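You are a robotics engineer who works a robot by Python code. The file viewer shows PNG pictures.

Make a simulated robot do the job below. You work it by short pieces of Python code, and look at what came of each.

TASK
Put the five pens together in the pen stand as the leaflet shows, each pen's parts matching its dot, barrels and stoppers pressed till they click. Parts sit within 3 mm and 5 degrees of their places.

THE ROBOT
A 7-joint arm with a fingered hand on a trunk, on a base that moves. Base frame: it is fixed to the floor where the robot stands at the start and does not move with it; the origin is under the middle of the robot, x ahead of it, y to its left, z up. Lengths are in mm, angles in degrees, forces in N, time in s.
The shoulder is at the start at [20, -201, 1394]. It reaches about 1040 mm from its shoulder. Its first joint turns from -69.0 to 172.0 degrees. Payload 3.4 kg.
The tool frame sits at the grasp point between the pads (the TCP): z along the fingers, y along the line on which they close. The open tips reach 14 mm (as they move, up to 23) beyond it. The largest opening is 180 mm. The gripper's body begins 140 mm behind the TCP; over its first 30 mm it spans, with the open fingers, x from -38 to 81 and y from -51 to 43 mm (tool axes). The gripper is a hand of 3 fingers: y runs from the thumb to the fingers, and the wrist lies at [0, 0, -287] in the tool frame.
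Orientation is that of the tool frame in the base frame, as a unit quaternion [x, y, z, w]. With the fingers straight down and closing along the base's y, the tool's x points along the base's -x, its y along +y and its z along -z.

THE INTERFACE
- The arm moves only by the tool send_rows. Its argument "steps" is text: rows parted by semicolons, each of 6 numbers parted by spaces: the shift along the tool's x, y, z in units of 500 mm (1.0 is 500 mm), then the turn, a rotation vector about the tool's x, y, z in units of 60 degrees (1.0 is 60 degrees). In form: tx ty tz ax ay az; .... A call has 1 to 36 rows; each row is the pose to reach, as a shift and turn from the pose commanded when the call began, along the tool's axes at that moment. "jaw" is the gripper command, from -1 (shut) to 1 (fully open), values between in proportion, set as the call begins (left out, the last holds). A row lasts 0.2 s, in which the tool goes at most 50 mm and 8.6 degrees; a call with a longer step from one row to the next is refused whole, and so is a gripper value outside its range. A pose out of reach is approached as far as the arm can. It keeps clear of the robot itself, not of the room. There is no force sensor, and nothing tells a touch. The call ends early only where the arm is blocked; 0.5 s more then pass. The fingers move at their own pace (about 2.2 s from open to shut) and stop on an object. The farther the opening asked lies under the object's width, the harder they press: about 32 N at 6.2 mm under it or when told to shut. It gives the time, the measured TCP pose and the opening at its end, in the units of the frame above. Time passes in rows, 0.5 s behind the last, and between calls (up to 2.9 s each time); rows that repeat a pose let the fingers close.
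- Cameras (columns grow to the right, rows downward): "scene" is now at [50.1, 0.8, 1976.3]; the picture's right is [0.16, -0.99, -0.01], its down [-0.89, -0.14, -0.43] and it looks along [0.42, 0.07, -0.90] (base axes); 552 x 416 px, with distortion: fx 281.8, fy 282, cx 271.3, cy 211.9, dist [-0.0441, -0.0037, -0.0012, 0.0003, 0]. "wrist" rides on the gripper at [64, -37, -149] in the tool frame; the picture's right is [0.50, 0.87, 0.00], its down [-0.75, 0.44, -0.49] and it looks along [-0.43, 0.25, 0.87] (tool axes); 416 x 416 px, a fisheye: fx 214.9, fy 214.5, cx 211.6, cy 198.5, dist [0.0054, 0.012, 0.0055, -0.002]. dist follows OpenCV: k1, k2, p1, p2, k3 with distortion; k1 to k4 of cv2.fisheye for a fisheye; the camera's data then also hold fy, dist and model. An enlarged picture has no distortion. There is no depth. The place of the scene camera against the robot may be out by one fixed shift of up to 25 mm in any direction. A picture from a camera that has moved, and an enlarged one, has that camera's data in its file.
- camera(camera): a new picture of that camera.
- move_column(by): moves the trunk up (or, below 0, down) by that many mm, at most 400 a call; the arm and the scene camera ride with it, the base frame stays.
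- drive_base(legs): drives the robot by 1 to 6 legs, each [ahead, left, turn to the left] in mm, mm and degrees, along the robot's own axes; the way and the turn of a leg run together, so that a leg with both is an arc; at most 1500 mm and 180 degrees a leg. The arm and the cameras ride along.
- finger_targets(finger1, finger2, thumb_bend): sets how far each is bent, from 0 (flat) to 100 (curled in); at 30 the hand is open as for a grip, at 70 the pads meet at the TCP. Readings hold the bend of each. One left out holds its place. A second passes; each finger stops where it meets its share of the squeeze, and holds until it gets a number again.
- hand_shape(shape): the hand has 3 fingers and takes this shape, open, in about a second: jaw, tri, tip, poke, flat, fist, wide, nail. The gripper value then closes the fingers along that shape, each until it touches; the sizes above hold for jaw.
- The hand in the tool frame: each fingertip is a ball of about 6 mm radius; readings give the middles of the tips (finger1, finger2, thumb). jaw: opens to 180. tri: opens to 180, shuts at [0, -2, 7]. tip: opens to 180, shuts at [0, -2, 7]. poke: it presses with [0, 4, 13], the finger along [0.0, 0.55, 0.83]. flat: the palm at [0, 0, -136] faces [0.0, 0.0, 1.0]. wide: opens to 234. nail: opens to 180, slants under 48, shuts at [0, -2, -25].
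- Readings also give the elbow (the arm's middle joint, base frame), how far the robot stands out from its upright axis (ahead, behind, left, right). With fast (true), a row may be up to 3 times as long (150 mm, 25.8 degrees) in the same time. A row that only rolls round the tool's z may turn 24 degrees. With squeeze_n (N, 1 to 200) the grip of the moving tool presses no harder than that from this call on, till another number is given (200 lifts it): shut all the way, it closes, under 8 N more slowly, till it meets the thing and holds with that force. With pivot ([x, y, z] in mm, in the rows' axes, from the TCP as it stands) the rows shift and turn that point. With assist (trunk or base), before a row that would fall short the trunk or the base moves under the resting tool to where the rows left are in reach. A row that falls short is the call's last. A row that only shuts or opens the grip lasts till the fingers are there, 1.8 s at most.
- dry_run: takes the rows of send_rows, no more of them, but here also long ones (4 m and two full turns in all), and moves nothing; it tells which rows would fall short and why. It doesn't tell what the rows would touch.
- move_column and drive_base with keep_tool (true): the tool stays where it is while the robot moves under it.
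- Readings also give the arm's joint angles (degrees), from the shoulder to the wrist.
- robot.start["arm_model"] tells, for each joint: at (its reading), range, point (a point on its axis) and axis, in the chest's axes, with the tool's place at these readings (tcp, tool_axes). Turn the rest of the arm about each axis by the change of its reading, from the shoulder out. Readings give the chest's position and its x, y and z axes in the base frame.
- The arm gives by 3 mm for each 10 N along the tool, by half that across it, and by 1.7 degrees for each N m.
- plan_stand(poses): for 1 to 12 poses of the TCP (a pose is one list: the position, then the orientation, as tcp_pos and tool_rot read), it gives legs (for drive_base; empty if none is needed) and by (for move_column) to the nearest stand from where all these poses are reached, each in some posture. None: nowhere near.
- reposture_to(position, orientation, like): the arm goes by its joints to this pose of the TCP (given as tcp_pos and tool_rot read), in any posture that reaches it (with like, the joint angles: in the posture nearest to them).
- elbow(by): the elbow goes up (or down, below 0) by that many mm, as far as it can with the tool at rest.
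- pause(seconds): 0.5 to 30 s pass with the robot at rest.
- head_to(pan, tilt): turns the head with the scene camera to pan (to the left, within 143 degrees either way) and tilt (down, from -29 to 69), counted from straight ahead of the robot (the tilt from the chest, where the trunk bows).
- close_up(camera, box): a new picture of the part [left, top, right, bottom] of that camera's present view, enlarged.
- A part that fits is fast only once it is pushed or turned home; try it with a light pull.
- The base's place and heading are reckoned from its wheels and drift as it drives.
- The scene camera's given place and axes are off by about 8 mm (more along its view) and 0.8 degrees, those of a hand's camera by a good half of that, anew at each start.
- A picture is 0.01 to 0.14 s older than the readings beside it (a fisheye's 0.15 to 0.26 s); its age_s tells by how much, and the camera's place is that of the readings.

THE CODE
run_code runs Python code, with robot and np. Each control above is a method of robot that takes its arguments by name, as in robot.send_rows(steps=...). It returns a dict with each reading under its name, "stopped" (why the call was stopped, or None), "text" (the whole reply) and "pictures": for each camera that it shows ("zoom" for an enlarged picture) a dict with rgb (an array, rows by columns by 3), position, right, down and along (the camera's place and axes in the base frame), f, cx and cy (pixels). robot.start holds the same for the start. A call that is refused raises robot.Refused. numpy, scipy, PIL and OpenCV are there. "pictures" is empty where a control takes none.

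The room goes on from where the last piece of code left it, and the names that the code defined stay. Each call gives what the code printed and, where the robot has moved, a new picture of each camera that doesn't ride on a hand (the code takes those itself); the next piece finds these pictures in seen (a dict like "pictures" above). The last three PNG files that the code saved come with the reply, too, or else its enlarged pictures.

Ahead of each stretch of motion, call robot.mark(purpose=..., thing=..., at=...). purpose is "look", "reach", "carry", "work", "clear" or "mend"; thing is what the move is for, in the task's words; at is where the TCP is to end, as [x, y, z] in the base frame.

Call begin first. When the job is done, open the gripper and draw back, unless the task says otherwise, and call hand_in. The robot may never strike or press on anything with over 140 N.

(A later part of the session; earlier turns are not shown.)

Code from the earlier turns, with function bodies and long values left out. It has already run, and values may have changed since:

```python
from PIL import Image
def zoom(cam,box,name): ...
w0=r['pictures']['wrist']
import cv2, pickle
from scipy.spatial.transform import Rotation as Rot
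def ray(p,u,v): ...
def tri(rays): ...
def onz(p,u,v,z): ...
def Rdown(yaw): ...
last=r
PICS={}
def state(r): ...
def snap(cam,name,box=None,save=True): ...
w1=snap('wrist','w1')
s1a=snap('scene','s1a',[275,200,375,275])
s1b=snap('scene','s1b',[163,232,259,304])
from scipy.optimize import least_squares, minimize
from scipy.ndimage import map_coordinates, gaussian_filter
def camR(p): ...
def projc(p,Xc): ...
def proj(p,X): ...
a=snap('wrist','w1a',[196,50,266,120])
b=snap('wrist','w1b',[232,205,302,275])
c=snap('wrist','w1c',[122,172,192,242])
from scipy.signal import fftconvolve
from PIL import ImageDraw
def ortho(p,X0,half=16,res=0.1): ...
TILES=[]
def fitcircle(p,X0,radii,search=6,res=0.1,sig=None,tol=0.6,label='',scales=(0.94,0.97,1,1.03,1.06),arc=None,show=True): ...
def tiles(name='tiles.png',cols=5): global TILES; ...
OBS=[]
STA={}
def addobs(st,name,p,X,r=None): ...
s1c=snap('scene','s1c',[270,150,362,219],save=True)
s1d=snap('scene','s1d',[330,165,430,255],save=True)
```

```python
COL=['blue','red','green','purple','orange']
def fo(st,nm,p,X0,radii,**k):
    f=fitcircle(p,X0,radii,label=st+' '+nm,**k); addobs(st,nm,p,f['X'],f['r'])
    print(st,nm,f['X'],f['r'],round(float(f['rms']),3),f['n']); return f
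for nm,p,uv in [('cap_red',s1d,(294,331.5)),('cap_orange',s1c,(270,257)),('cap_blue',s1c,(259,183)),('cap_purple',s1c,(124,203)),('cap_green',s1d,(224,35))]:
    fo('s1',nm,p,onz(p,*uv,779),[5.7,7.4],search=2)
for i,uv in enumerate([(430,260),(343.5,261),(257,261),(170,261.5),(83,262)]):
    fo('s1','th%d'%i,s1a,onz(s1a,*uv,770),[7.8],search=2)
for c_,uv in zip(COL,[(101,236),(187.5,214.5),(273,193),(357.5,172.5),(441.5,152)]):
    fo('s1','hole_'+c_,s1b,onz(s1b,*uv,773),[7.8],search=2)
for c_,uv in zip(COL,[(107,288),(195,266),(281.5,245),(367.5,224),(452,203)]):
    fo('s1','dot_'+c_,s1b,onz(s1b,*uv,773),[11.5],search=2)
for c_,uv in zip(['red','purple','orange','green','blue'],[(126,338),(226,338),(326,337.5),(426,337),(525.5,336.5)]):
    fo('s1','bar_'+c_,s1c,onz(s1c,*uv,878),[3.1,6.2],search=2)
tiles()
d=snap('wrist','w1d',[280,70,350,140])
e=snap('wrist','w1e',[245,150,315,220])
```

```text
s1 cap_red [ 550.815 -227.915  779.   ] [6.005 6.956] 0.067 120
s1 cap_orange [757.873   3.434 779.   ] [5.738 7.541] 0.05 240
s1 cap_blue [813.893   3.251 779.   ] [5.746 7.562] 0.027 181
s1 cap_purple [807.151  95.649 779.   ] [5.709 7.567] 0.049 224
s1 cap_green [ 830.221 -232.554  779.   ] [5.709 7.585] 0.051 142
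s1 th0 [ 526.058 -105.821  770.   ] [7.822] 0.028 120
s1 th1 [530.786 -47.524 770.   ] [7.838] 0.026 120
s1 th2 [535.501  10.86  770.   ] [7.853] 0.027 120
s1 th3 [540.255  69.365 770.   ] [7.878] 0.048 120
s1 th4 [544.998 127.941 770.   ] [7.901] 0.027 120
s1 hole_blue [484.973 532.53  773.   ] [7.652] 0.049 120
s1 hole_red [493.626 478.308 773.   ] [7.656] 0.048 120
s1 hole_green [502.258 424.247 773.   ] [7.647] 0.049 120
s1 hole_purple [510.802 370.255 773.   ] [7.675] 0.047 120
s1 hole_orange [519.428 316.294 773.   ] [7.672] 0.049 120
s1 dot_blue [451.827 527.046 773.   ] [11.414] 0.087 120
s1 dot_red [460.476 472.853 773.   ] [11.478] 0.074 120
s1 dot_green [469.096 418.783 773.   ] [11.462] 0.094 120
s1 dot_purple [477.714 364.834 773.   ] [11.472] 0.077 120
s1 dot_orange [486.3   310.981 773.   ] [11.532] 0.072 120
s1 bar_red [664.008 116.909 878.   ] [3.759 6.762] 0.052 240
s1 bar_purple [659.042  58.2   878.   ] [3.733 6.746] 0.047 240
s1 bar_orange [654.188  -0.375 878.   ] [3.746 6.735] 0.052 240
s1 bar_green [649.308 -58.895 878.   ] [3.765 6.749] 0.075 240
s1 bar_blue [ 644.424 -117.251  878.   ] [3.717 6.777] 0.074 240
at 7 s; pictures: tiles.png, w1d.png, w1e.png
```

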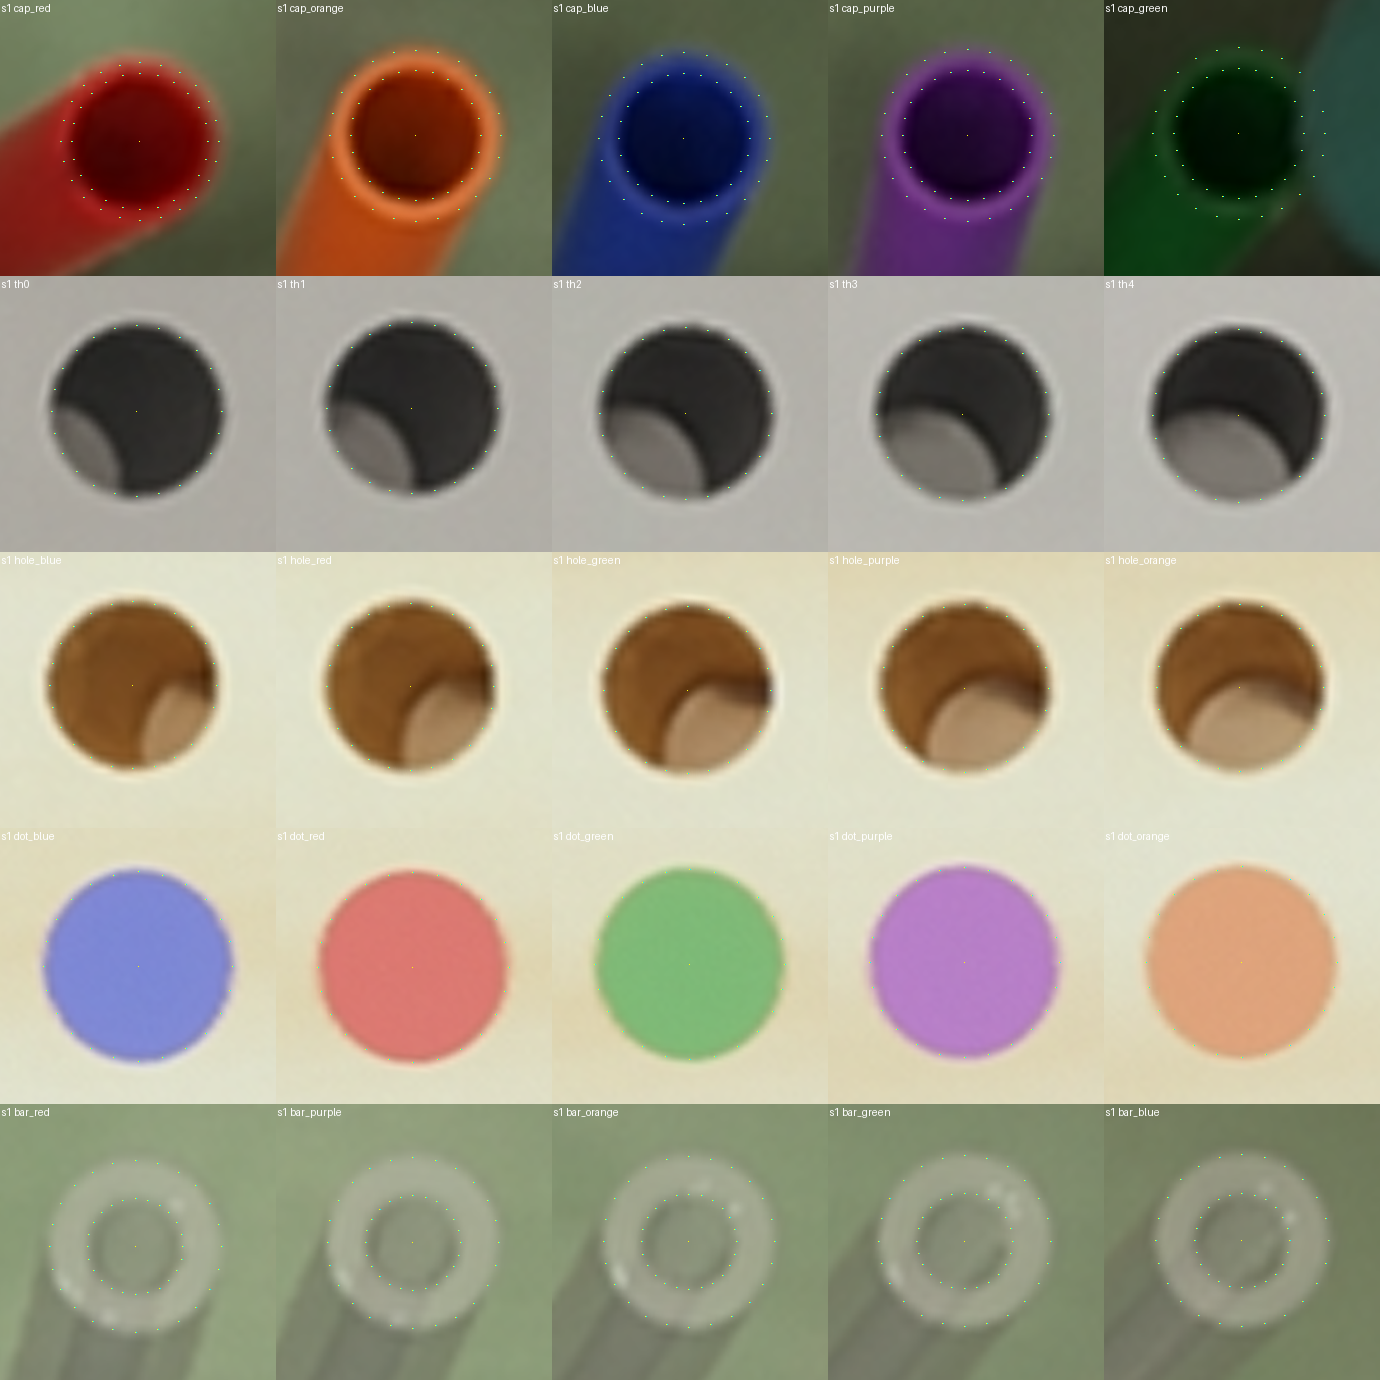

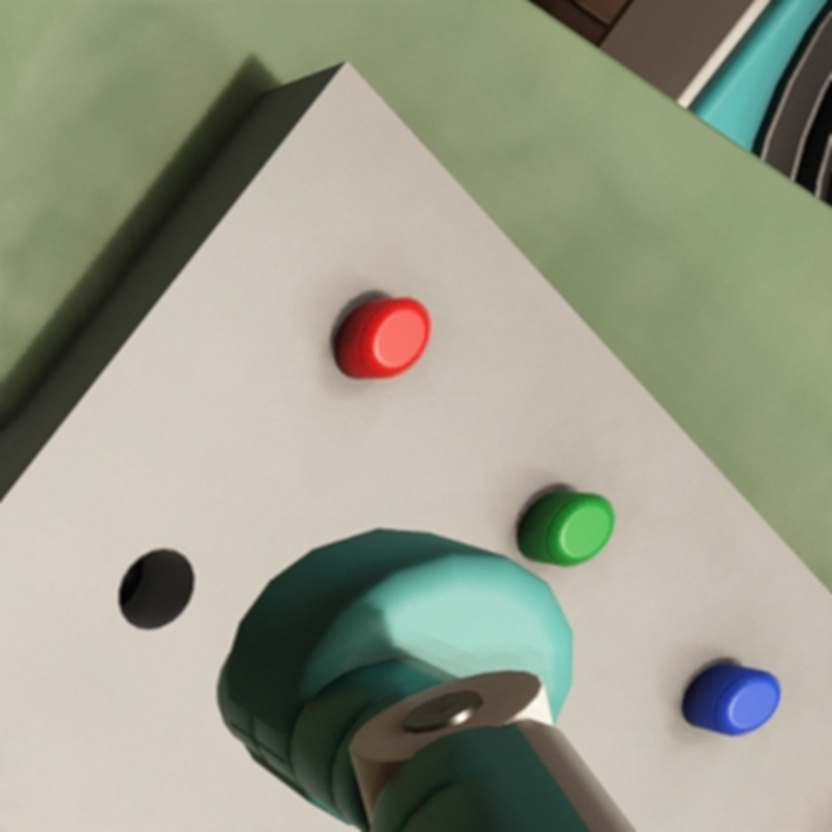

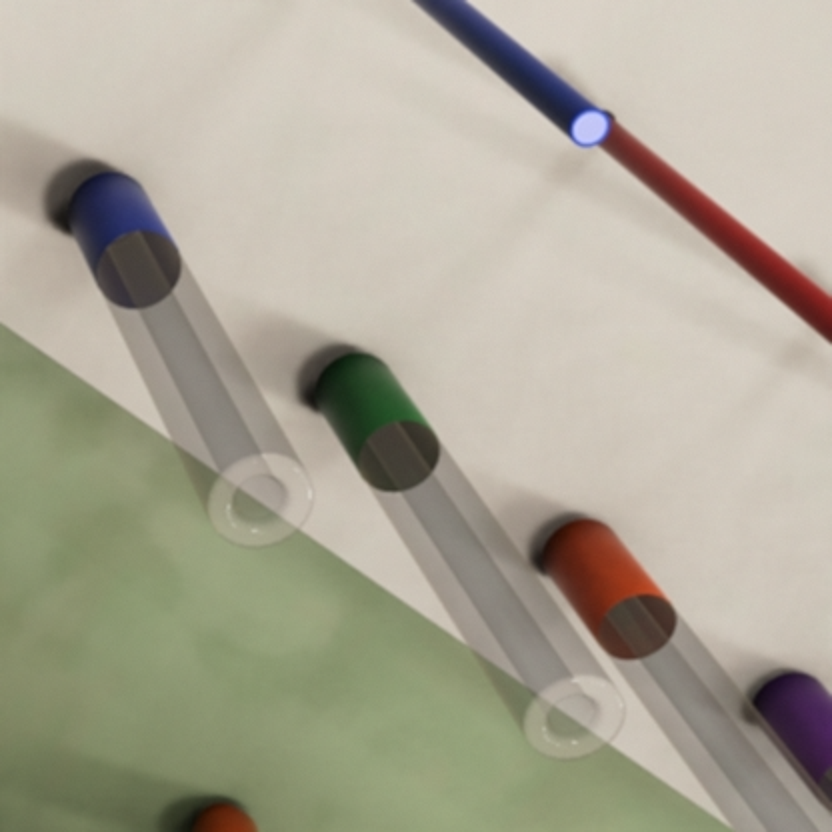

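```python
for nm,p,uv,z,rr in [('th0',d,(156/2,589/2),770,[7.8]),('bar_blue',e,(260/2,499/2),878,[3.7,6.7]),('bar_green',e,(574/2,716/2),878,[3.7,6.7]),('bar_orange',b,(715/2,84/2),878,[3.7,6.7]),('ref_blue',e,(590/2,128/2),865,[2.4]),
   ('stop_red',d,(400/2,336/2),783,[4.6]),('stop_green',d,(587/2,527/2),783,[4.6]),('stop_blue',d,(751/2,700/2),783,[4.6])]:
    fo('w1',nm,p,onz(p,*uv,z),rr,search=1.5,tol=0.4)
for c_,uv in zip(['purple','orange','blue','green','red'],[(86.5,341.5),(176.5,341),(265.5,340.5),(355,340),(444,339)]):
    fo('s1','stop_'+c_,s1a,onz(s1a,*uv,783),[4.6],search=1,tol=0.4)
for c_,uv in zip(['orange','purple','green','red','blue'],[(89,128),(182,127.5),(275.5,127),(369,126),(461.5,125.5)]):
    fo('s1','ref_'+c_,s1a,onz(s1a,*uv,865),[2.3],search=1,tol=0.4)
tiles()
f1=snap('wrist','w1f',[174,235,244,305])
f2=snap('scene','s1e',[352,140,444,232])
```

```text
w1 th0 [ 501.331 -101.11   770.   ] [7.779] 0.05 120
w1 bar_blue [ 619.831 -111.247  878.   ] [3.719 6.741] 0.073 229
w1 bar_green [625.185 -52.62  878.   ] [3.766 6.764] 0.081 228
w1 bar_orange [625.192 -52.525 878.   ] [3.772 6.787] 0.083 219
w1 ref_blue [ 560.877 -100.959  865.   ] [2.233] 0.045 98
w1 stop_red [445.695 -96.567 783.   ] [4.763] 0.025 120
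w1 stop_green [451.02  -38.587 783.   ] [4.741] 0.048 120
w1 stop_blue [456.254  19.474 783.   ] [4.739] 0.048 96
s1 stop_purple [488.212 132.266 783.   ] [4.858] 0.026 120
s1 stop_orange [483.413  73.814 783.   ] [4.982] 0.025 120
s1 stop_blue [478.695  15.441 783.   ] [4.872] 0.025 120
s1 stop_green [473.969 -42.824 783.   ] [4.967] 0.03 120
s1 stop_red [ 469.243 -100.94   783.   ] [4.887] 0.049 120
s1 ref_orange [606.796 122.503 865.   ] [2.595] 0.027 106
s1 ref_purple [601.789  63.435 865.   ] [2.446] 0.051 105
s1 ref_green [596.85    4.437 865.   ] [2.416] 0.027 107
s1 ref_red [591.97  -54.418 865.   ] [2.336] 0.05 107
s1 ref_blue [ 587.063 -113.134  865.   ] [2.356] 0.05 108
at 7 s; pictures: tiles.png, w1f.png, s1e.png
```

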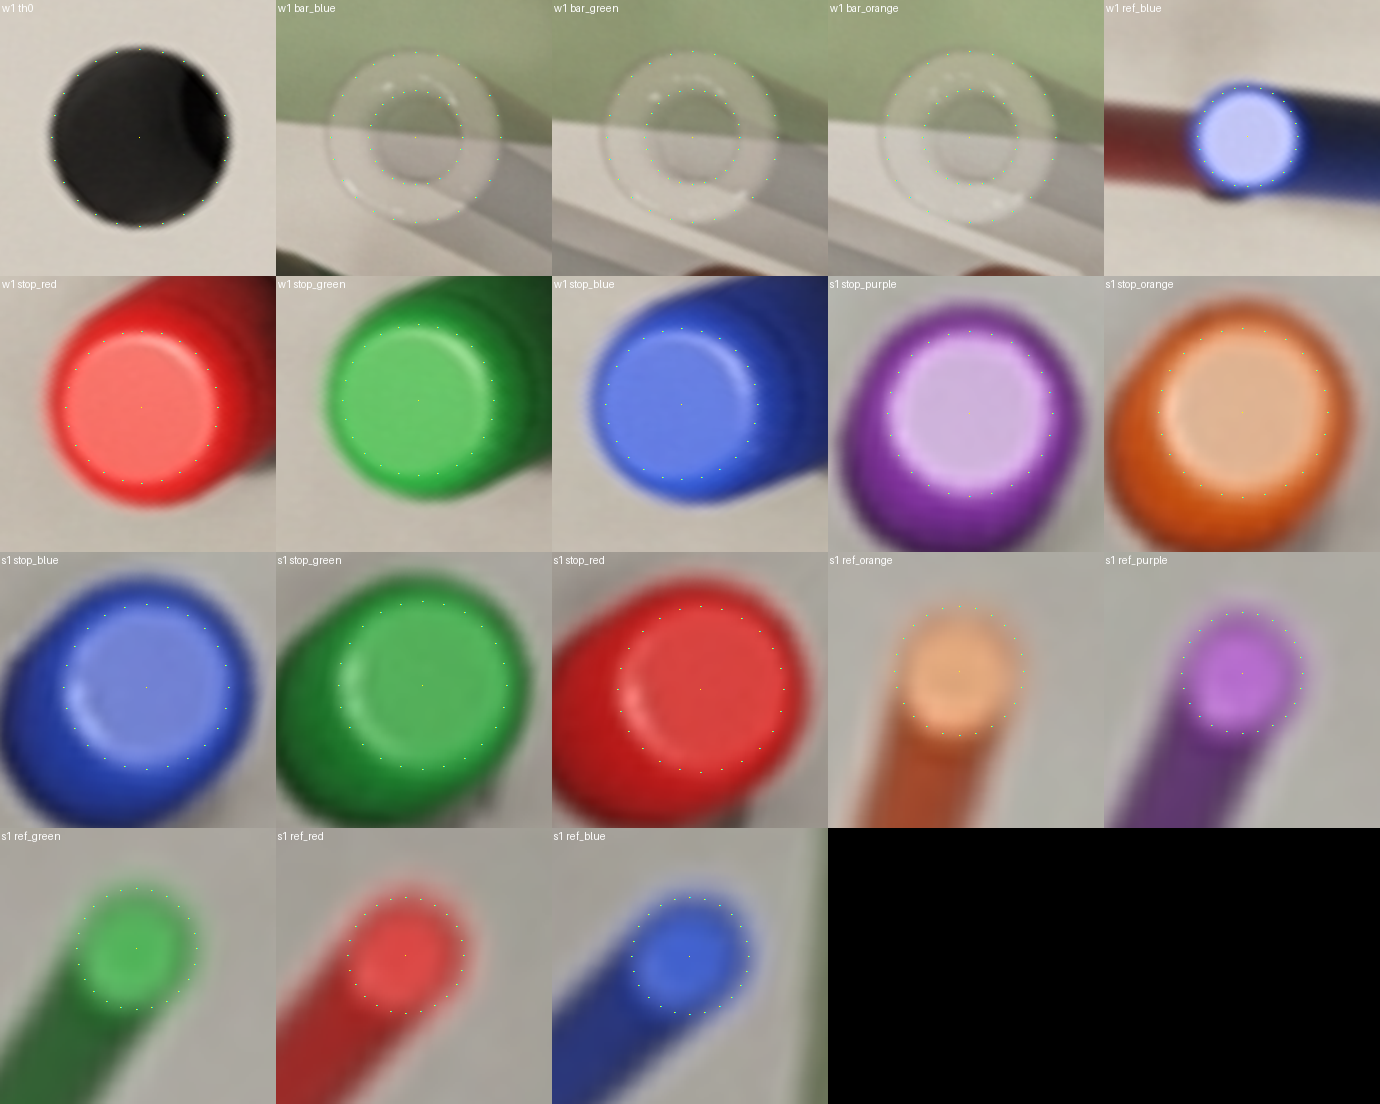

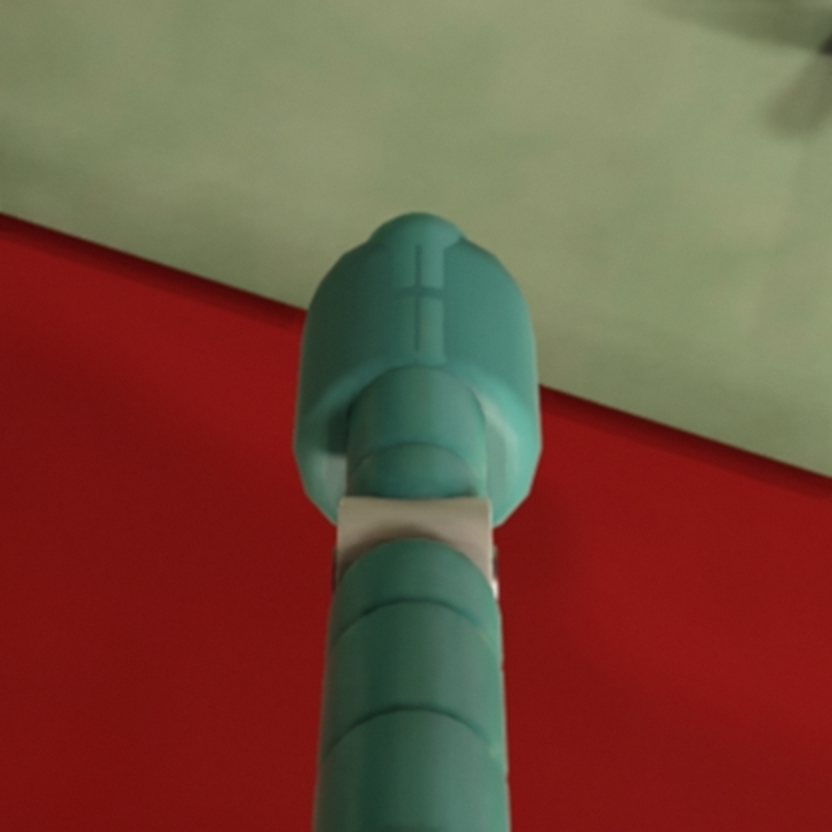

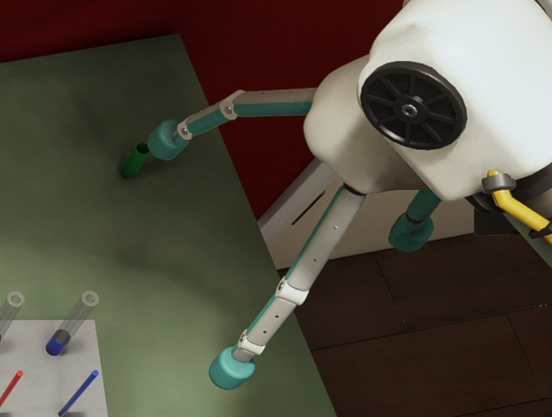

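```python
OBS[:]=[o for o in OBS if not(o['st']=='w1' and o['name']=='bar_orange')]
CMD=dict(p=np.array([607.1,-210.7,988.4]),R=Rdown(-0.1))
LOG=[]
def curve(pts,blend):
    pts=[np.array(p,float) for p in pts]
    out=[pts[0]]
    if np.isscalar(blend): blend=[blend]*len(pts)
    for i in range(1,len(pts)-1):
        a,b,c=pts[i-1],pts[i],pts[i+1]
        la,lc=np.linalg.norm(b-a),np.linalg.norm(c-b)
        ra=min(blend[i-1],la*(1 if i==1 else .5)*.999); rc=min(blend[i-1],lc*(1 if i==len(pts)-2 else .5)*.999)
        p0=b+(a-b)/la*ra;p2=b+(c-b)/lc*rc
        for t in np.linspace(0,1,20): out.append((1-t)**2*p0+2*t*(1-t)*b+t*t*p2)
    out.append(pts[-1]); out=np.array(out)
    s=np.r_[0,np.cumsum(np.linalg.norm(np.diff(out,axis=0),axis=1))]
    return out,s
def sample(pts,blend=40,vmax=47,v0=10,v1=5,acc=16,slow0=0,slow1=0):
    # mm per row; slow0/slow1: lengths at start/end kept at v0/v1
    out,s=curve(pts,blend); L=s[-1]
    g=np.linspace(0,L,2000)
    v=np.minimum(vmax,np.minimum(np.sqrt(v0**2+2*acc*np.maximum(g-slow0,0)),np.sqrt(v1**2+2*acc*0.8*np.maximum(L-g-slow1,0))))
    T=np.r_[0,np.cumsum(np.diff(g)/((v[1:]+v[:-1])/2))]
    n=max(1,int(np.ceil(T[-1]-1e-6)))
    ss=np.interp(np.arange(1,n+1)/n*T[-1],T,g)
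    return np.stack([np.interp(ss,s,out[:,k]) for k in range(3)],1),ss/max(L,1e-9)
def rows_for(P,Rs):
    R0=CMD['R'];rows=[]
    for p,R in zip(P,Rs):
        t=R0.inv().apply(p-CMD['p'])/500; a=(R0.inv()*R).as_rotvec(degrees=True)/60
        rows.append(' '.join('%.6f'%x for x in np.r_[t,a]))
    return '; '.join(rows)
def jawv(w): return float(np.clip(w/90-1,-1,1))
def send(P,Rs,w=None,sq=None,dry=False,quiet=False):
    global last
    steps=rows_for(P,Rs)
    if dry:
        r=robot.dry_run(steps=steps); print(r['text']); return r
    kw={}
    if w is not None: kw['jaw']=jawv(w)
    if sq is not None: kw['squeeze_n']=sq
    r=robot.send_rows(steps=steps,**kw)
    CMD['p']=np.array(P[-1],float);CMD['R']=Rs[-1]; last=r
    e=np.array(r['tcp_pos'])-CMD['p']; er=(Rot.from_quat(r['tool_rot'])*CMD['R'].inv()).as_rotvec(degrees=True)
    LOG.append(dict(cmd=CMD['p'].copy(),R=CMD['R'],r={k:v for k,v in r.items() if k!='pictures'}))
    if not quiet: print('t',r['t'],'rows',len(P),'cmd',CMD['p'].round(2),'meas-cmd',e.round(2),'rot',er.round(2),'grip',r['grip_width'],'STOP' if r['stopped'] else '',r['stopped'] or '')
    return r
def go(pts,R=None,w=None,sq=None,dry=False,hold=0,**k):
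    P,u=sample([CMD['p']]+list(pts),**k)
    R1=CMD['R'] if R is None else R
    dv=(R1*CMD['R'].inv()).as_rotvec()
    Rs=[Rot.from_rotvec(dv*x)*CMD['R'] for x in u]
    P=list(P)+[P[-1]]*hold; Rs=Rs+[Rs[-1]]*hold
    return send(P,Rs,w,sq,dry)
def grip(w,sq=None,n=1):
    return send([CMD['p']]*n,[CMD['R']]*n,w,sq)
for tgt in [(525,-222,830),(804,-229,790),(804,-229,960),(465,535,800),(465,535,1030),(500,320,1030),(620,-111,1020),(446,-97,790),(465,135,790)]:
    print(tgt,end=' '); robot_dry=robot.dry_run(steps=rows_for([np.array(tgt,float)],[CMD['R']])); print(robot_dry['text'])
robot.mark(purpose='reach',thing='red cap',at=[524,-222,835])
r=go([(524,-222,900),(524,-222,835)],w=45,blend=60,vmax=30)
print(r['text']); print(r['pictures'].keys())
w2=snap('wrist','w2'); print(w2['position'])
```

```text
(525, -222, 830) every row is in reach
fingertips at the last pose, as now bent (base frame): [[442.0, -172.0, 824.0], [608.0, -172.0, 824.0], [525.0, -316.0, 824.0]]
(804, -229, 790) every row is in reach
fingertips at the last pose, as now bent (base frame): [[721.0, -179.0, 784.0], [887.0, -179.0, 784.0], [804.0, -323.0, 784.0]]
(804, -229, 960) every row is in reach
fingertips at the last pose, as now bent (base frame): [[721.0, -179.0, 954.0], [887.0, -179.0, 954.0], [804.0, -323.0, 954.0]]
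(465, 535, 800) would fall short: row 1 (row 1: joint 4 at its end (1 is at the shoulder); short by 526.0 mm and 0.0 degrees; another posture of the arm reaches the last pose; with assist the robot looks for a place from which the rows are in reach)
fingertips at the last pose, as now bent (base frame): [[380.0, 585.0, 794.0], [546.0, 585.0, 794.0], [463.0, 441.0, 794.0]]
(465, 535, 1030) every row is in reach
fingertips at the last pose, as now bent (base frame): [[380.0, 584.0, 1024.0], [546.0, 585.0, 1024.0], [463.0, 440.0, 1024.0]]
(500, 320, 1030) every row is in reach
fingertips at the last pose, as now bent (base frame): [[415.0, 369.0, 1024.0], [581.0, 370.0, 1024.0], [498.0, 225.0, 1024.0]]
(620, -111, 1020) every row is in reach
fingertips at the last pose, as now bent (base frame): [[536.0, -61.0, 1014.0], [702.0, -61.0, 1014.0], [619.0, -205.0, 1014.0]]
(446, -97, 790) would fall short: row 1 (row 1: joint 4 at its end (1 is at the shoulder); short by 117.0 mm and 0.0 degrees; another posture of the arm reaches the last pose; with assist the robot looks for a place from which the rows are in reach)
fingertips at the last pose, as now bent (base frame): [[362.0, -48.0, 784.0], [528.0, -47.0, 784.0], [445.0, -192.0, 784.0]]
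(465, 135, 790) would fall short: row 1 (row 1: joint 4, 6 at its end (1 is at the shoulder); short by 248.0 mm and 0.0 degrees; another posture of the arm reaches the last pose; with assist the robot looks for a place from which the rows are in reach)
fingertips at the last pose, as now bent (base frame): [[381.0, 185.0, 784.0], [547.0, 185.0, 784.0], [464.0, 41.0, 784.0]]
t 10.1 rows 8 cmd [ 524. -222.  835.] meas-cmd [-0.4  0.7  1. ] rot [0.11 0.11 0.21] grip 44.8  
t: 10.1
tcp_pos: [523.6, -221.3, 836.0]
tool_rot: [-0.001, 1.0, 0.001, -0.001]
grip_width: 44.8
shape: jaw
bend: [60.0, 60.0, 60.0]
fingertips: [[24.6, 13.6, 7.9], [-24.2, 14.4, 6.8], [-0.6, -28.8, 7.6]]
joint angles: [34.8, 100.0, -50.6, 134.8, 82.3, -70.7, -50.4]
elbow: [199.9, -349.2, 1248.1]
joints allow a turn about the tool's z of: [220.0, -120.0]
trunk travel left (down, up): [-310.0, 233.0]
robot x, y, heading: [171.1, 235.4, -0.1]
stands out: [425.0, 271.0, 255.0, 668.0]
chest position: [187.7, 226.2, 1202.9]
chest axes: [[0.9979, 0.0003, -0.0655], [0.0001, 1.0, 0.0059], [0.0655, -0.0059, 0.9978]]
head pan, tilt: [-5.0, 67.1]
dict_keys([])
[ 459.7 -258.7  984.2]
at 10 s; pictures: scene, w2.png
```

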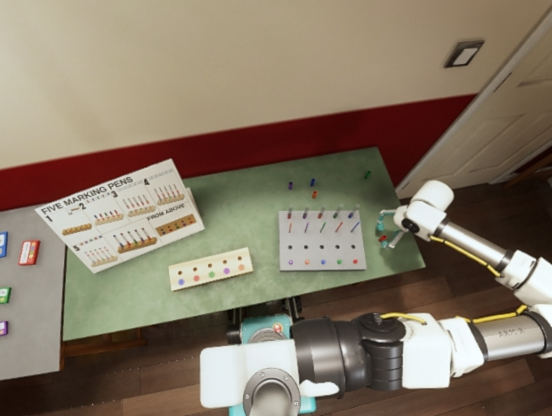

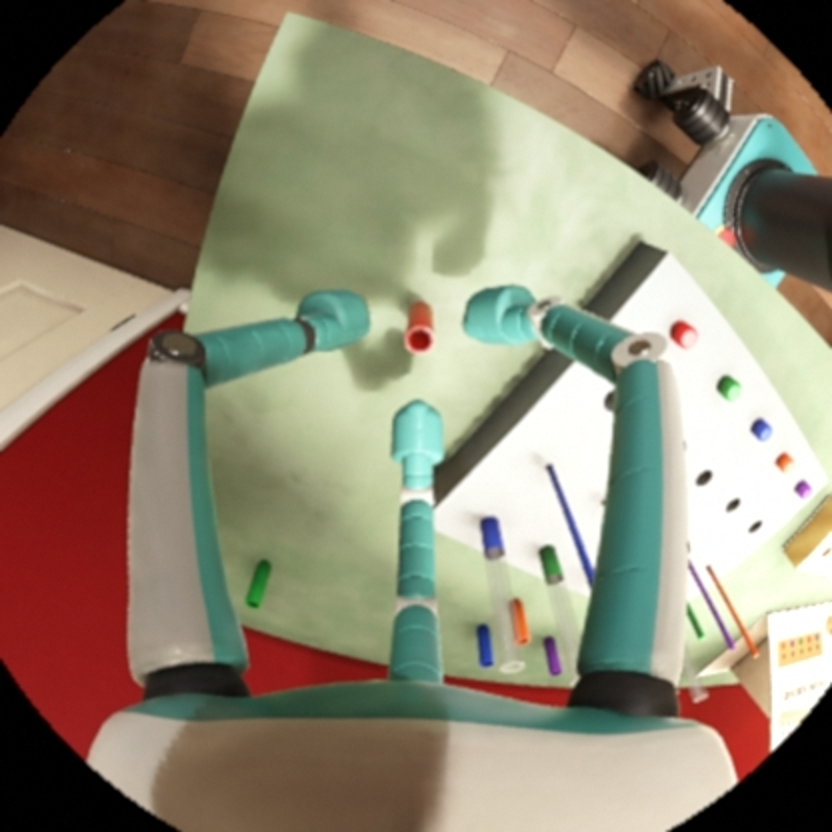

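```python
STCMD={'w1':np.array([607.1,-210.7,988.4]),'w2':CMD['p'].copy()}
MAP={}
for o in OBS:
    if o['st']=='w1':
        z={'cap':779,'th0':770,'bar':878,'ref':865,'sto':783}[o['name'][:3]]
        s=STA['w1'];dd=s['R']@o['d'];MAP[o['name']]=s['pos']+dd*(z-s['pos'][2])/dd[2]
for o in OBS:
    if o['st']=='s1' and o['name'] not in MAP:
        z={'cap':779,'bar':878,'ref':865,'sto':783,'hol':773,'dot':773}.get(o['name'][:3],770)
        s=STA['s1'];dd=s['R']@o['d'];MAP[o['name']]=s['pos']+dd*(z-s['pos'][2])/dd[2]+[-23.5,4.5,0]
RAD={'cap':[5.75,7.4],'bar':[3.74,6.75],'ref':[2.25],'sto':[4.76],'hol':[7.65],'dot':[11.47],'th':[7.8]}
def radof(n): return RAD['th'] if n.startswith('th') else RAD[n[:3]]
def zat(full,X,name=None,half=35,save=False):
    u,v=proj(full,X)[0]; H,W=full['rgb'].shape[:2]
    hx=half if full['cam']=='wrist' else half*W/H
    u=np.clip(u,hx,W-hx);v=np.clip(v,half,H-half)
    return snap(full['cam'],name or '_tmp',[u-hx,v-half,u+hx,v+half],save=save)
def measure(st,full,names,search=4,**k):
    out={}
    for n in names:
        p=zat(full,MAP[n]); out[n]=fo(st,n,p,MAP[n],radof(n),search=search,tol=0.4,**k)
    return out
m=measure('w2',w2,['cap_red','cap_green','cap_blue','cap_orange','cap_purple','bar_blue','stop_red','stop_green','stop_blue','stop_orange','th2','th3','th4'],search=5)
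tiles()
pz=snap('wrist','w2a',[150,125,270,245])
```

```text
w2 cap_red [ 518.668 -225.949  779.   ] [6.243 7.626] 0.078 161
w2 cap_green [ 804.776 -227.981  779.   ] [5.993 7.905] 0.155 113
w2 cap_blue [786.113   4.026 779.   ] [6.246 7.734] 0.127 101
w2 cap_orange [734.051   7.358 779.   ] [6.206 7.701] 0.113 107
w2 cap_purple [783.534  98.411 779.   ] [6.274 7.785] 0.148 84
w2 bar_blue [ 614.74  -114.596  878.   ] [3.9   7.333] 0.169 145
w2 stop_red [ 450.467 -101.746  783.   ] [4.832] 0.105 68
w2 stop_green [456.383 -43.449 783.   ] [4.859] 0.096 64
w2 stop_blue [458.198  14.008 783.   ] [4.811] 0.075 51
w2 stop_orange [463.039  81.072 783.   ] [4.297] 0.136 58
w2 th2 [516.629  10.167 770.   ] [8.182] 0.114 80
w2 th3 [515.096  74.058 770.   ] [7.309] 0.133 81
w2 th4 [518.232 136.945 770.   ] [7.434] 0.155 68
at 10 s; pictures: tiles.png, w2a.png
```

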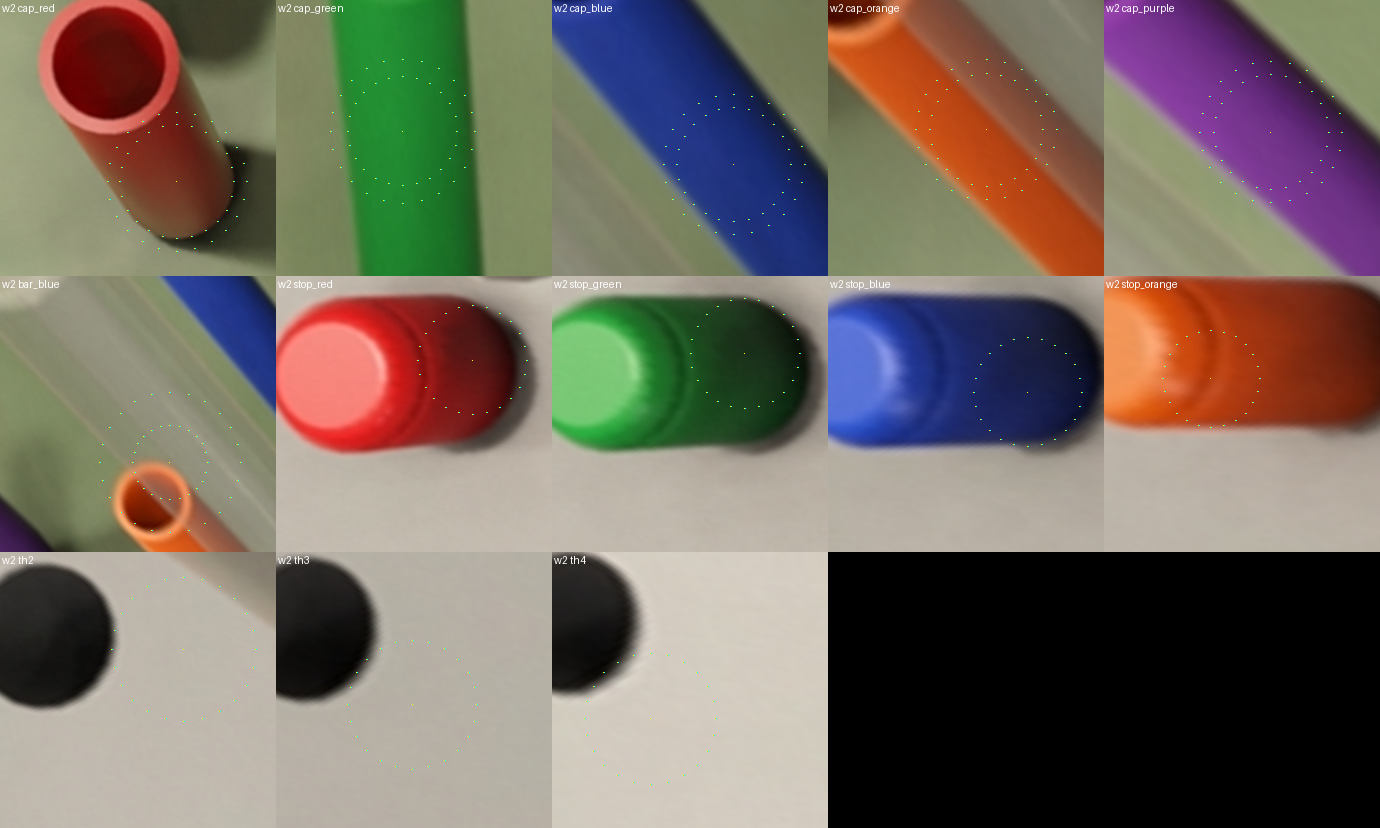

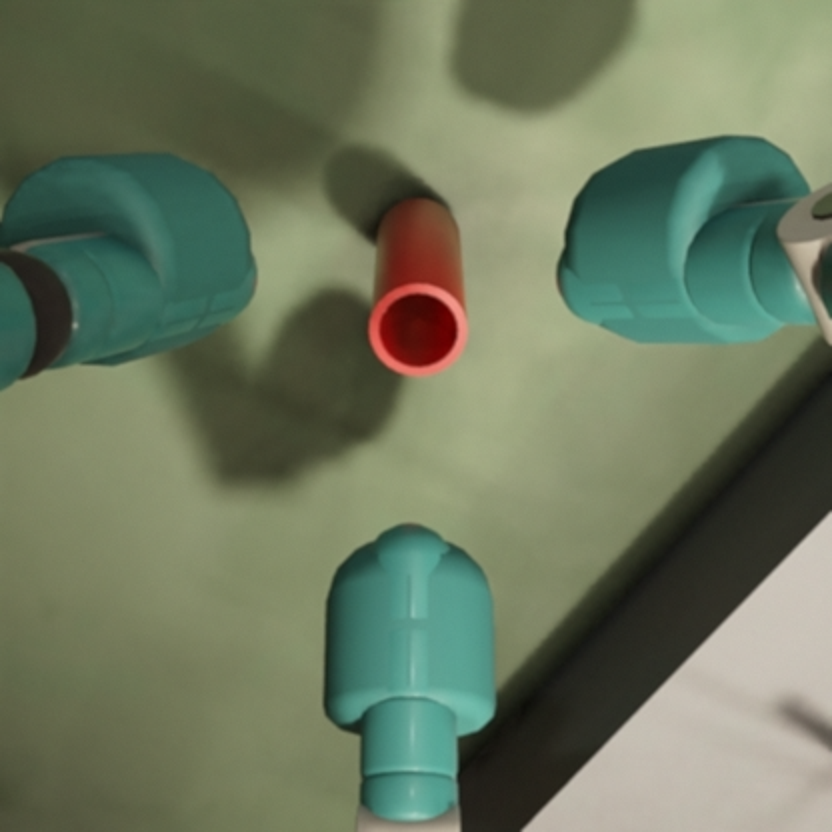

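```python
OBS[:]=[o for o in OBS if o['st']!='w2']
def obsray(st,name):
    o=[o for o in OBS if o['st']==st and o['name']==name][0]; return STA[st]['pos'],STA[st]['R']@o['d']
picks={'cap_red':(419,338),'cap_green':(254,601),'cap_blue':(487,662),'cap_orange':(522,639),'cap_purple':(556,671),'bar_blue':(512,666),'stop_red':(687,335),'stop_green':(733,390),'stop_blue':(766,432),'th2':(704,477),'th3':(733,505),'th4':(755,526),'stop_orange':(789,464)}
for n,(u,v) in picks.items():
    rr=ray(w2,u/2-.25,v/2-.25)
    if any(o['st']=='w1' and o['name']==n for o in OBS):
        X,res=tri([rr,obsray('w1',n)]); print(n,X,res)
        X=onz(w2,u/2-.25,v/2-.25,X[2])
    else: X=onz(w2,u/2-.25,v/2-.25,782 if n[0]=='t' else 795)
    p=zat(w2,X); fo('w2',n,p,X,np.array(radof(n))*0.96,search=4,tol=0.4)
tiles()
```

```text
cap_red [ 524.508 -223.241  796.288] [0.26121594347007554, 0.26121594347015153]
w2 cap_red [ 525.619 -221.911  796.288] [5.626 7.107] 0.025 240
cap_green [ 793.478 -229.924  793.416] [0.11132930083665464, 0.11132930083678635]
w2 cap_green [ 797.878 -229.315  793.416] [5.714 7.117] 0.111 98
cap_blue [778.985  -2.075 793.728] [0.28040500274156177, 0.28040500274150765]
w2 cap_blue [783.391   1.382 793.728] [5.919 7.332] 0.127 88
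cap_orange [725.286  -1.729 794.103] [0.3840568030954334, 0.384056803095338]
w2 cap_orange [729.891   2.325 794.103] [5.551 7.339] 0.067 236
cap_purple [773.176  86.827 793.687] [0.34836251019102243, 0.3483625101912176]
w2 cap_purple [777.643  90.816 793.687] [6.147 7.117] 0.102 105
bar_blue [ 616.049 -117.788  890.538] [0.13992587815248628, 0.1399258781526284]
w2 bar_blue [ 617.79  -115.752  890.538] [3.555 6.818] 0.088 184
stop_red [ 448.461 -100.703  792.309] [0.20889037189582574, 0.2088903718958121]
w2 stop_red [449.574 -97.125 792.309] [4.613] 0.05 120
stop_green [454.01  -45.29  794.211] [0.05902740756943731, 0.05902740756940267]
w2 stop_green [454.895 -41.429 794.211] [4.798] 0.094 95
stop_blue [458.861  10.996 794.338] [0.20100282111987083, 0.20100282111982687]
w2 stop_blue [460.106  14.881 794.338] [4.942] 0.071 93
w2 th2 [514.841  10.105 782.   ] [7.535] 0.079 120
w2 th3 [520.19   66.899 782.   ] [7.398] 0.101 120
w2 th4 [525.354 123.482 782.   ] [7.288] 0.147 120
w2 stop_orange [463.938  68.45  795.   ] [4.774] 0.094 34
at 10 s; pictures: tiles.png
```

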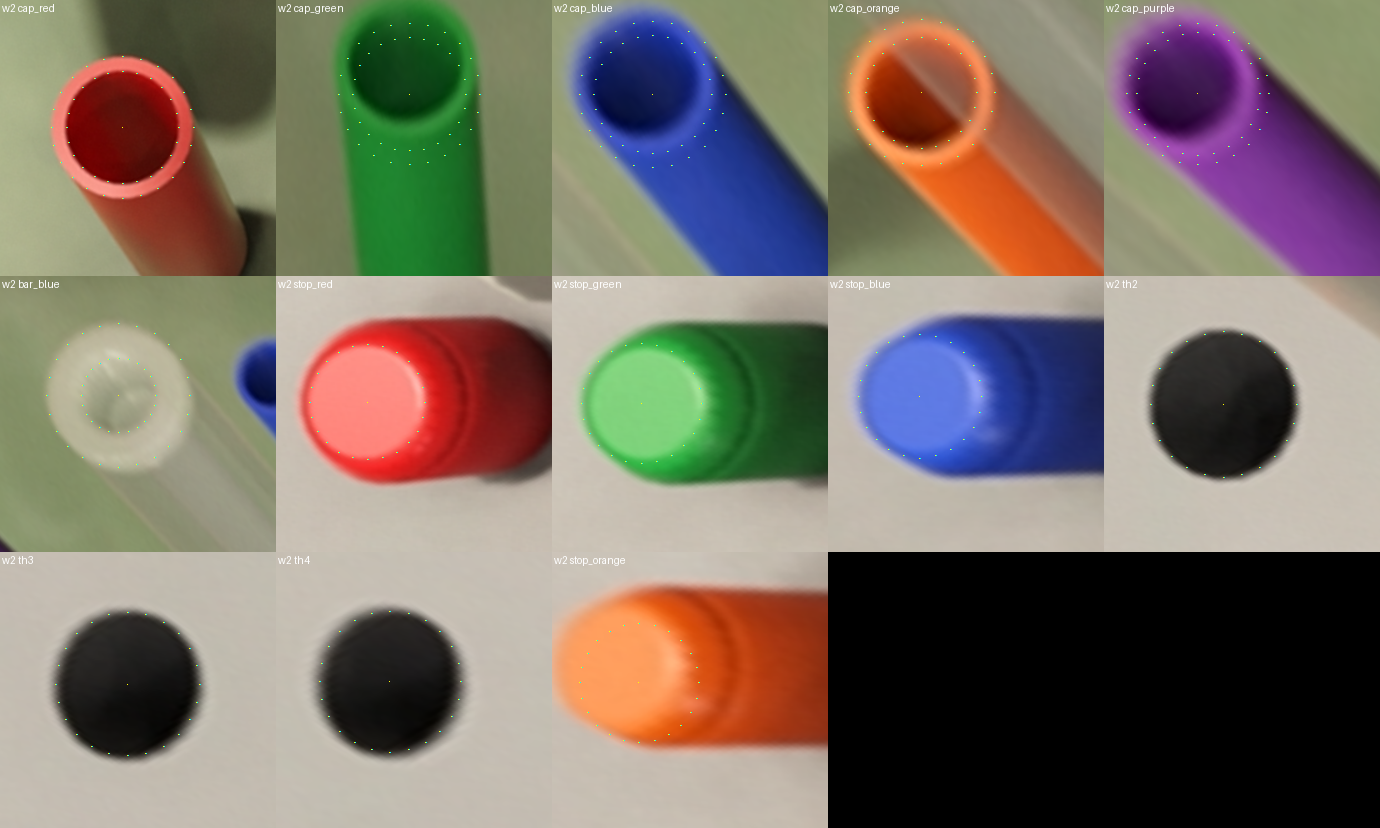

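```python
for n,X in [('cap_green',(801,-229,793.4)),('cap_blue',(785,2.5,793.7)),('cap_purple',(779,92,793.7))]:
    p=zat(w2,np.array(X)); fo('w2',n,p,X,[5.6,7.2],search=3,tol=0.5)
OBS[:]=[o for o in OBS if not(o['st']=='w2' and o['name'] in('stop_orange',))]
tiles()
def group(n):
    if n.startswith('th'): return 'th'
    if n.startswith('hole') or n.startswith('dot'): return 'stand'
    return n.split('_')[0]
Z0=dict(cap=794,th=782,stand=788,bar=890,ref=878,stop=794)
SOL={}
def bundle(verbose=True,sp=0.6,sr=0.08):
    sts=sorted(set(o['st'] for o in OBS)); names=sorted(set(o['name'] for o in OBS)); grs=sorted(set(group(n) for n in names))
    si={s:i for i,s in enumerate(sts)};ni={n:i for i,n in enumerate(names)};gi={g:i for i,g in enumerate(grs)}
    S=np.array([si[o['st']] for o in OBS]);N=np.array([ni[o['name']] for o in OBS]);G=np.array([gi[group(n)] for n in names])
    D=np.array([o['d'] for o in OBS]); isw=np.array([STA[s]['cam']=='wrist' for s in sts])
    P0=np.array([STA[s]['pos'] for s in sts]);R0=np.array([STA[s]['R'] for s in sts])
    sig=np.array([o.get('sig',0.10 if not o['name'].startswith(('stop','ref')) else 0.2) for o in OBS])
    ns,nn=len(sts),len(names)
    def unpack(x):
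        mw=x[:3];ms=x[3:9];e=x[9:9+6*ns].reshape(ns,6);xy=x[9+6*ns:9+6*ns+2*nn].reshape(nn,2);z=x[9+6*ns+2*nn:]
        Rw=Rot.from_rotvec(mw,degrees=True).as_matrix();Rs_=Rot.from_rotvec(ms[3:],degrees=True).as_matrix()
        Re=Rot.from_rotvec(e[:,3:],degrees=True).as_matrix()
        R=Re@R0@np.where(isw[:,None,None],Rw,Rs_)
        P=P0+e[:,:3]+np.where(isw[:,None],0,ms[:3])
        return mw,ms,e,np.c_[xy,z[G]],R,P,z
    def res(x):
        mw,ms,e,X,R,P,z=unpack(x)
        dw=np.einsum('nij,nj->ni',R[S],D); v=X[N]-P[S]; L=np.linalg.norm(v,axis=1)
        c=np.cross(dw,v)/np.hypot(sig,L*0.0002)[:,None]
        return np.r_[c.ravel(),mw/0.5,ms[:3]/20,ms[3:]/0.8,(e[:,:3]/sp).ravel(),(e[:,3:]/sr).ravel(),(z-[Z0[g] for g in grs])/30]
    x0=np.r_[SOL.get('mw',np.zeros(3)),SOL.get('ms',np.zeros(6)),np.concatenate([SOL.get('e',{}).get(s,np.zeros(6)) for s in sts]),np.array([MAP[n][:2] for n in names]).ravel(),[Z0[g] for g in grs]]
    sol=least_squares(res,x0,x_scale='jac')
    sol=least_squares(res,sol.x,loss='soft_l1',f_scale=2,x_scale='jac')
    mw,ms,e,X,R,P,z=unpack(sol.x)
    SOL.update(mw=mw,ms=ms,e={s:e[si[s]] for s in sts},P={s:P[si[s]] for s in sts},R={s:R[si[s]] for s in sts})
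    for n in names: MAP[n]=X[ni[n]]
    for g in grs: Z0[g]=z[gi[g]]
    C=np.linalg.pinv(sol.jac.T@sol.jac); sd=np.sqrt(np.diag(C))
    if verbose:
        print('wrist rot',mw,sd[:3],'scene',ms); print({g:(round(z[gi[g]],2),round(sd[9+6*ns+2*nn+gi[g]],2)) for g in grs})
        for s in sts: print(s,e[si[s]])
        rr=np.linalg.norm(sol.fun[:3*len(OBS)].reshape(-1,3),axis=1)
        print('rms',np.sqrt((rr**2).mean()),[(o['st'],o['name'],round(x,1)) for o,x in zip(OBS,rr) if x>2.5])
bundle()
for n in sorted(MAP): print(n,MAP[n])
```

```text
w2 cap_green [ 800.558 -229.192  793.4  ] [5.599 7.073] 0.078 193
w2 cap_blue [785.124   2.56  793.7  ] [5.544 7.663] 0.047 143
w2 cap_purple [778.648  92.164 793.7  ] [5.409 7.137] 0.048 136
wrist rot [-0.014  0.125  0.076] [0.092 0.206 0.312] scene [  3.339  -3.    -33.102  -0.485   0.958   0.49 ]
{'bar': (np.float64(892.07), np.float64(0.97)), 'cap': (np.float64(800.34), np.float64(1.45)), 'ref': (np.float64(885.55), np.float64(1.09)), 'stand': (np.float64(788.0), np.float64(30.0)), 'stop': (np.float64(799.38), np.float64(1.42)), 'th': (np.float64(787.76), np.float64(1.47))}
s1 [ 0.003 -0.003 -0.023 -0.005  0.005 -0.007]
w1 [-0.061  0.304  0.138 -0.034  0.026 -0.043]
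w2 [ 0.058 -0.301 -0.126  0.038 -0.025  0.043]
rms 0.42505127568709256 []
bar_blue [ 615.394 -117.84   892.071]
bar_green [620.556 -62.366 892.071]
bar_orange [625.682  -6.781 892.071]
bar_purple [630.79   48.725 892.071]
bar_red [635.996 104.269 892.071]
cap_blue [774.13   -5.683 800.339]
cap_green [ 787.708 -229.765  800.339]
cap_orange [721.57   -5.008 800.339]
cap_purple [768.477  81.672 800.339]
cap_red [ 524.107 -222.407  800.339]
dot_blue [440.487 494.314 788.   ]
dot_green [455.565 391.709 788.   ]
dot_orange [470.619 289.324 788.   ]
dot_purple [463.103 340.498 788.   ]
dot_red [448.035 442.981 788.   ]
hole_blue [471.887 498.947 788.   ]
hole_green [487.008 396.366 788.   ]
hole_orange [502.055 293.882 788.   ]
hole_purple [494.489 345.137 788.   ]
hole_red [479.452 447.607 788.   ]
ref_blue [ 559.224 -111.239  885.545]
ref_green [569.531  -0.268 885.545]
ref_orange [580.001 110.828 885.545]
ref_purple [574.738  55.291 885.545]
ref_red [564.373 -55.78  885.545]
stop_blue [459.79    8.652 799.377]
stop_green [454.727 -46.824 799.377]
stop_orange [464.88   64.213 799.377]
stop_purple [470.096 119.746 799.377]
stop_red [ 449.641 -102.428  799.377]
th0 [ 502.882 -107.209  787.755]
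th1 [508.148 -51.899 787.755]
th2 [513.214   3.63  787.755]
th3 [518.419  59.236 787.755]
th4 [523.494 114.796 787.755]
at 10 s; pictures: tiles.png
```

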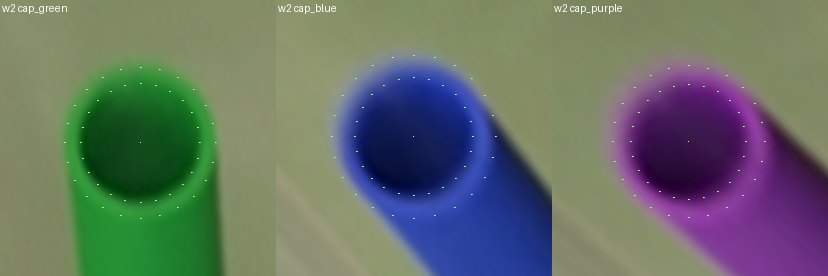

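```python
CAMT=np.array([64.,-37.0,-148.5]); 
Rt=Rot.from_quat(last['tool_rot']).as_matrix(); print(Rt.T@(w2['position']-np.array(last['tcp_pos']))); 
CAMR=np.array([[0.5,-0.754,-0.426],[0.866,0.435,0.246],[0,-0.492,0.870]]);U,_,Vt=np.linalg.svd(CAMR);CAMR=U@Vt
def ball_outline(Xc,r):
    L=np.linalg.norm(Xc);d=Xc/L;a=np.cross(d,[0,1,0]);a/=np.linalg.norm(a);b=np.cross(d,a)
    t=np.linspace(0,2*np.pi,40);s=r/L
    return (d*np.sqrt(1-s*s))[None]+s*(np.outer(np.cos(t),a)+np.outer(np.sin(t),b))
def overlay(p,name,curves,k=2):
    im=Image.fromarray(p['rgb']).resize((p['rgb'].shape[1]*k,p['rgb'].shape[0]*k),Image.BICUBIC);d=ImageDraw.Draw(im)
    for c in curves:
        for u,v in c:
            x,y=(u+.5)*k,(v+.5)*k; d.rectangle([x-.5,y-.5,x+.5,y+.5],fill=(255,255,0))
    im.save(name)
tips=np.array([[24.5,14.1,7.3],[-24.5,14.1,7.3],[0,-28.4,7.3]])
pb=snap('wrist','_t',[175,140,245,210],save=False)
overlay(pb,'o1.png',[projc(pb,ball_outline(CAMR.T@(t-CAMT),6)) for t in tips],k=3)
overlay(f1,'o2.png',[projc(f1,ball_outline(CAMR.T@(np.array([-83.1,48,7])-CAMT),6))])
```

```text
[  64.271  -36.975 -148.146]
at 10 s; pictures: o1.png, o2.png
```

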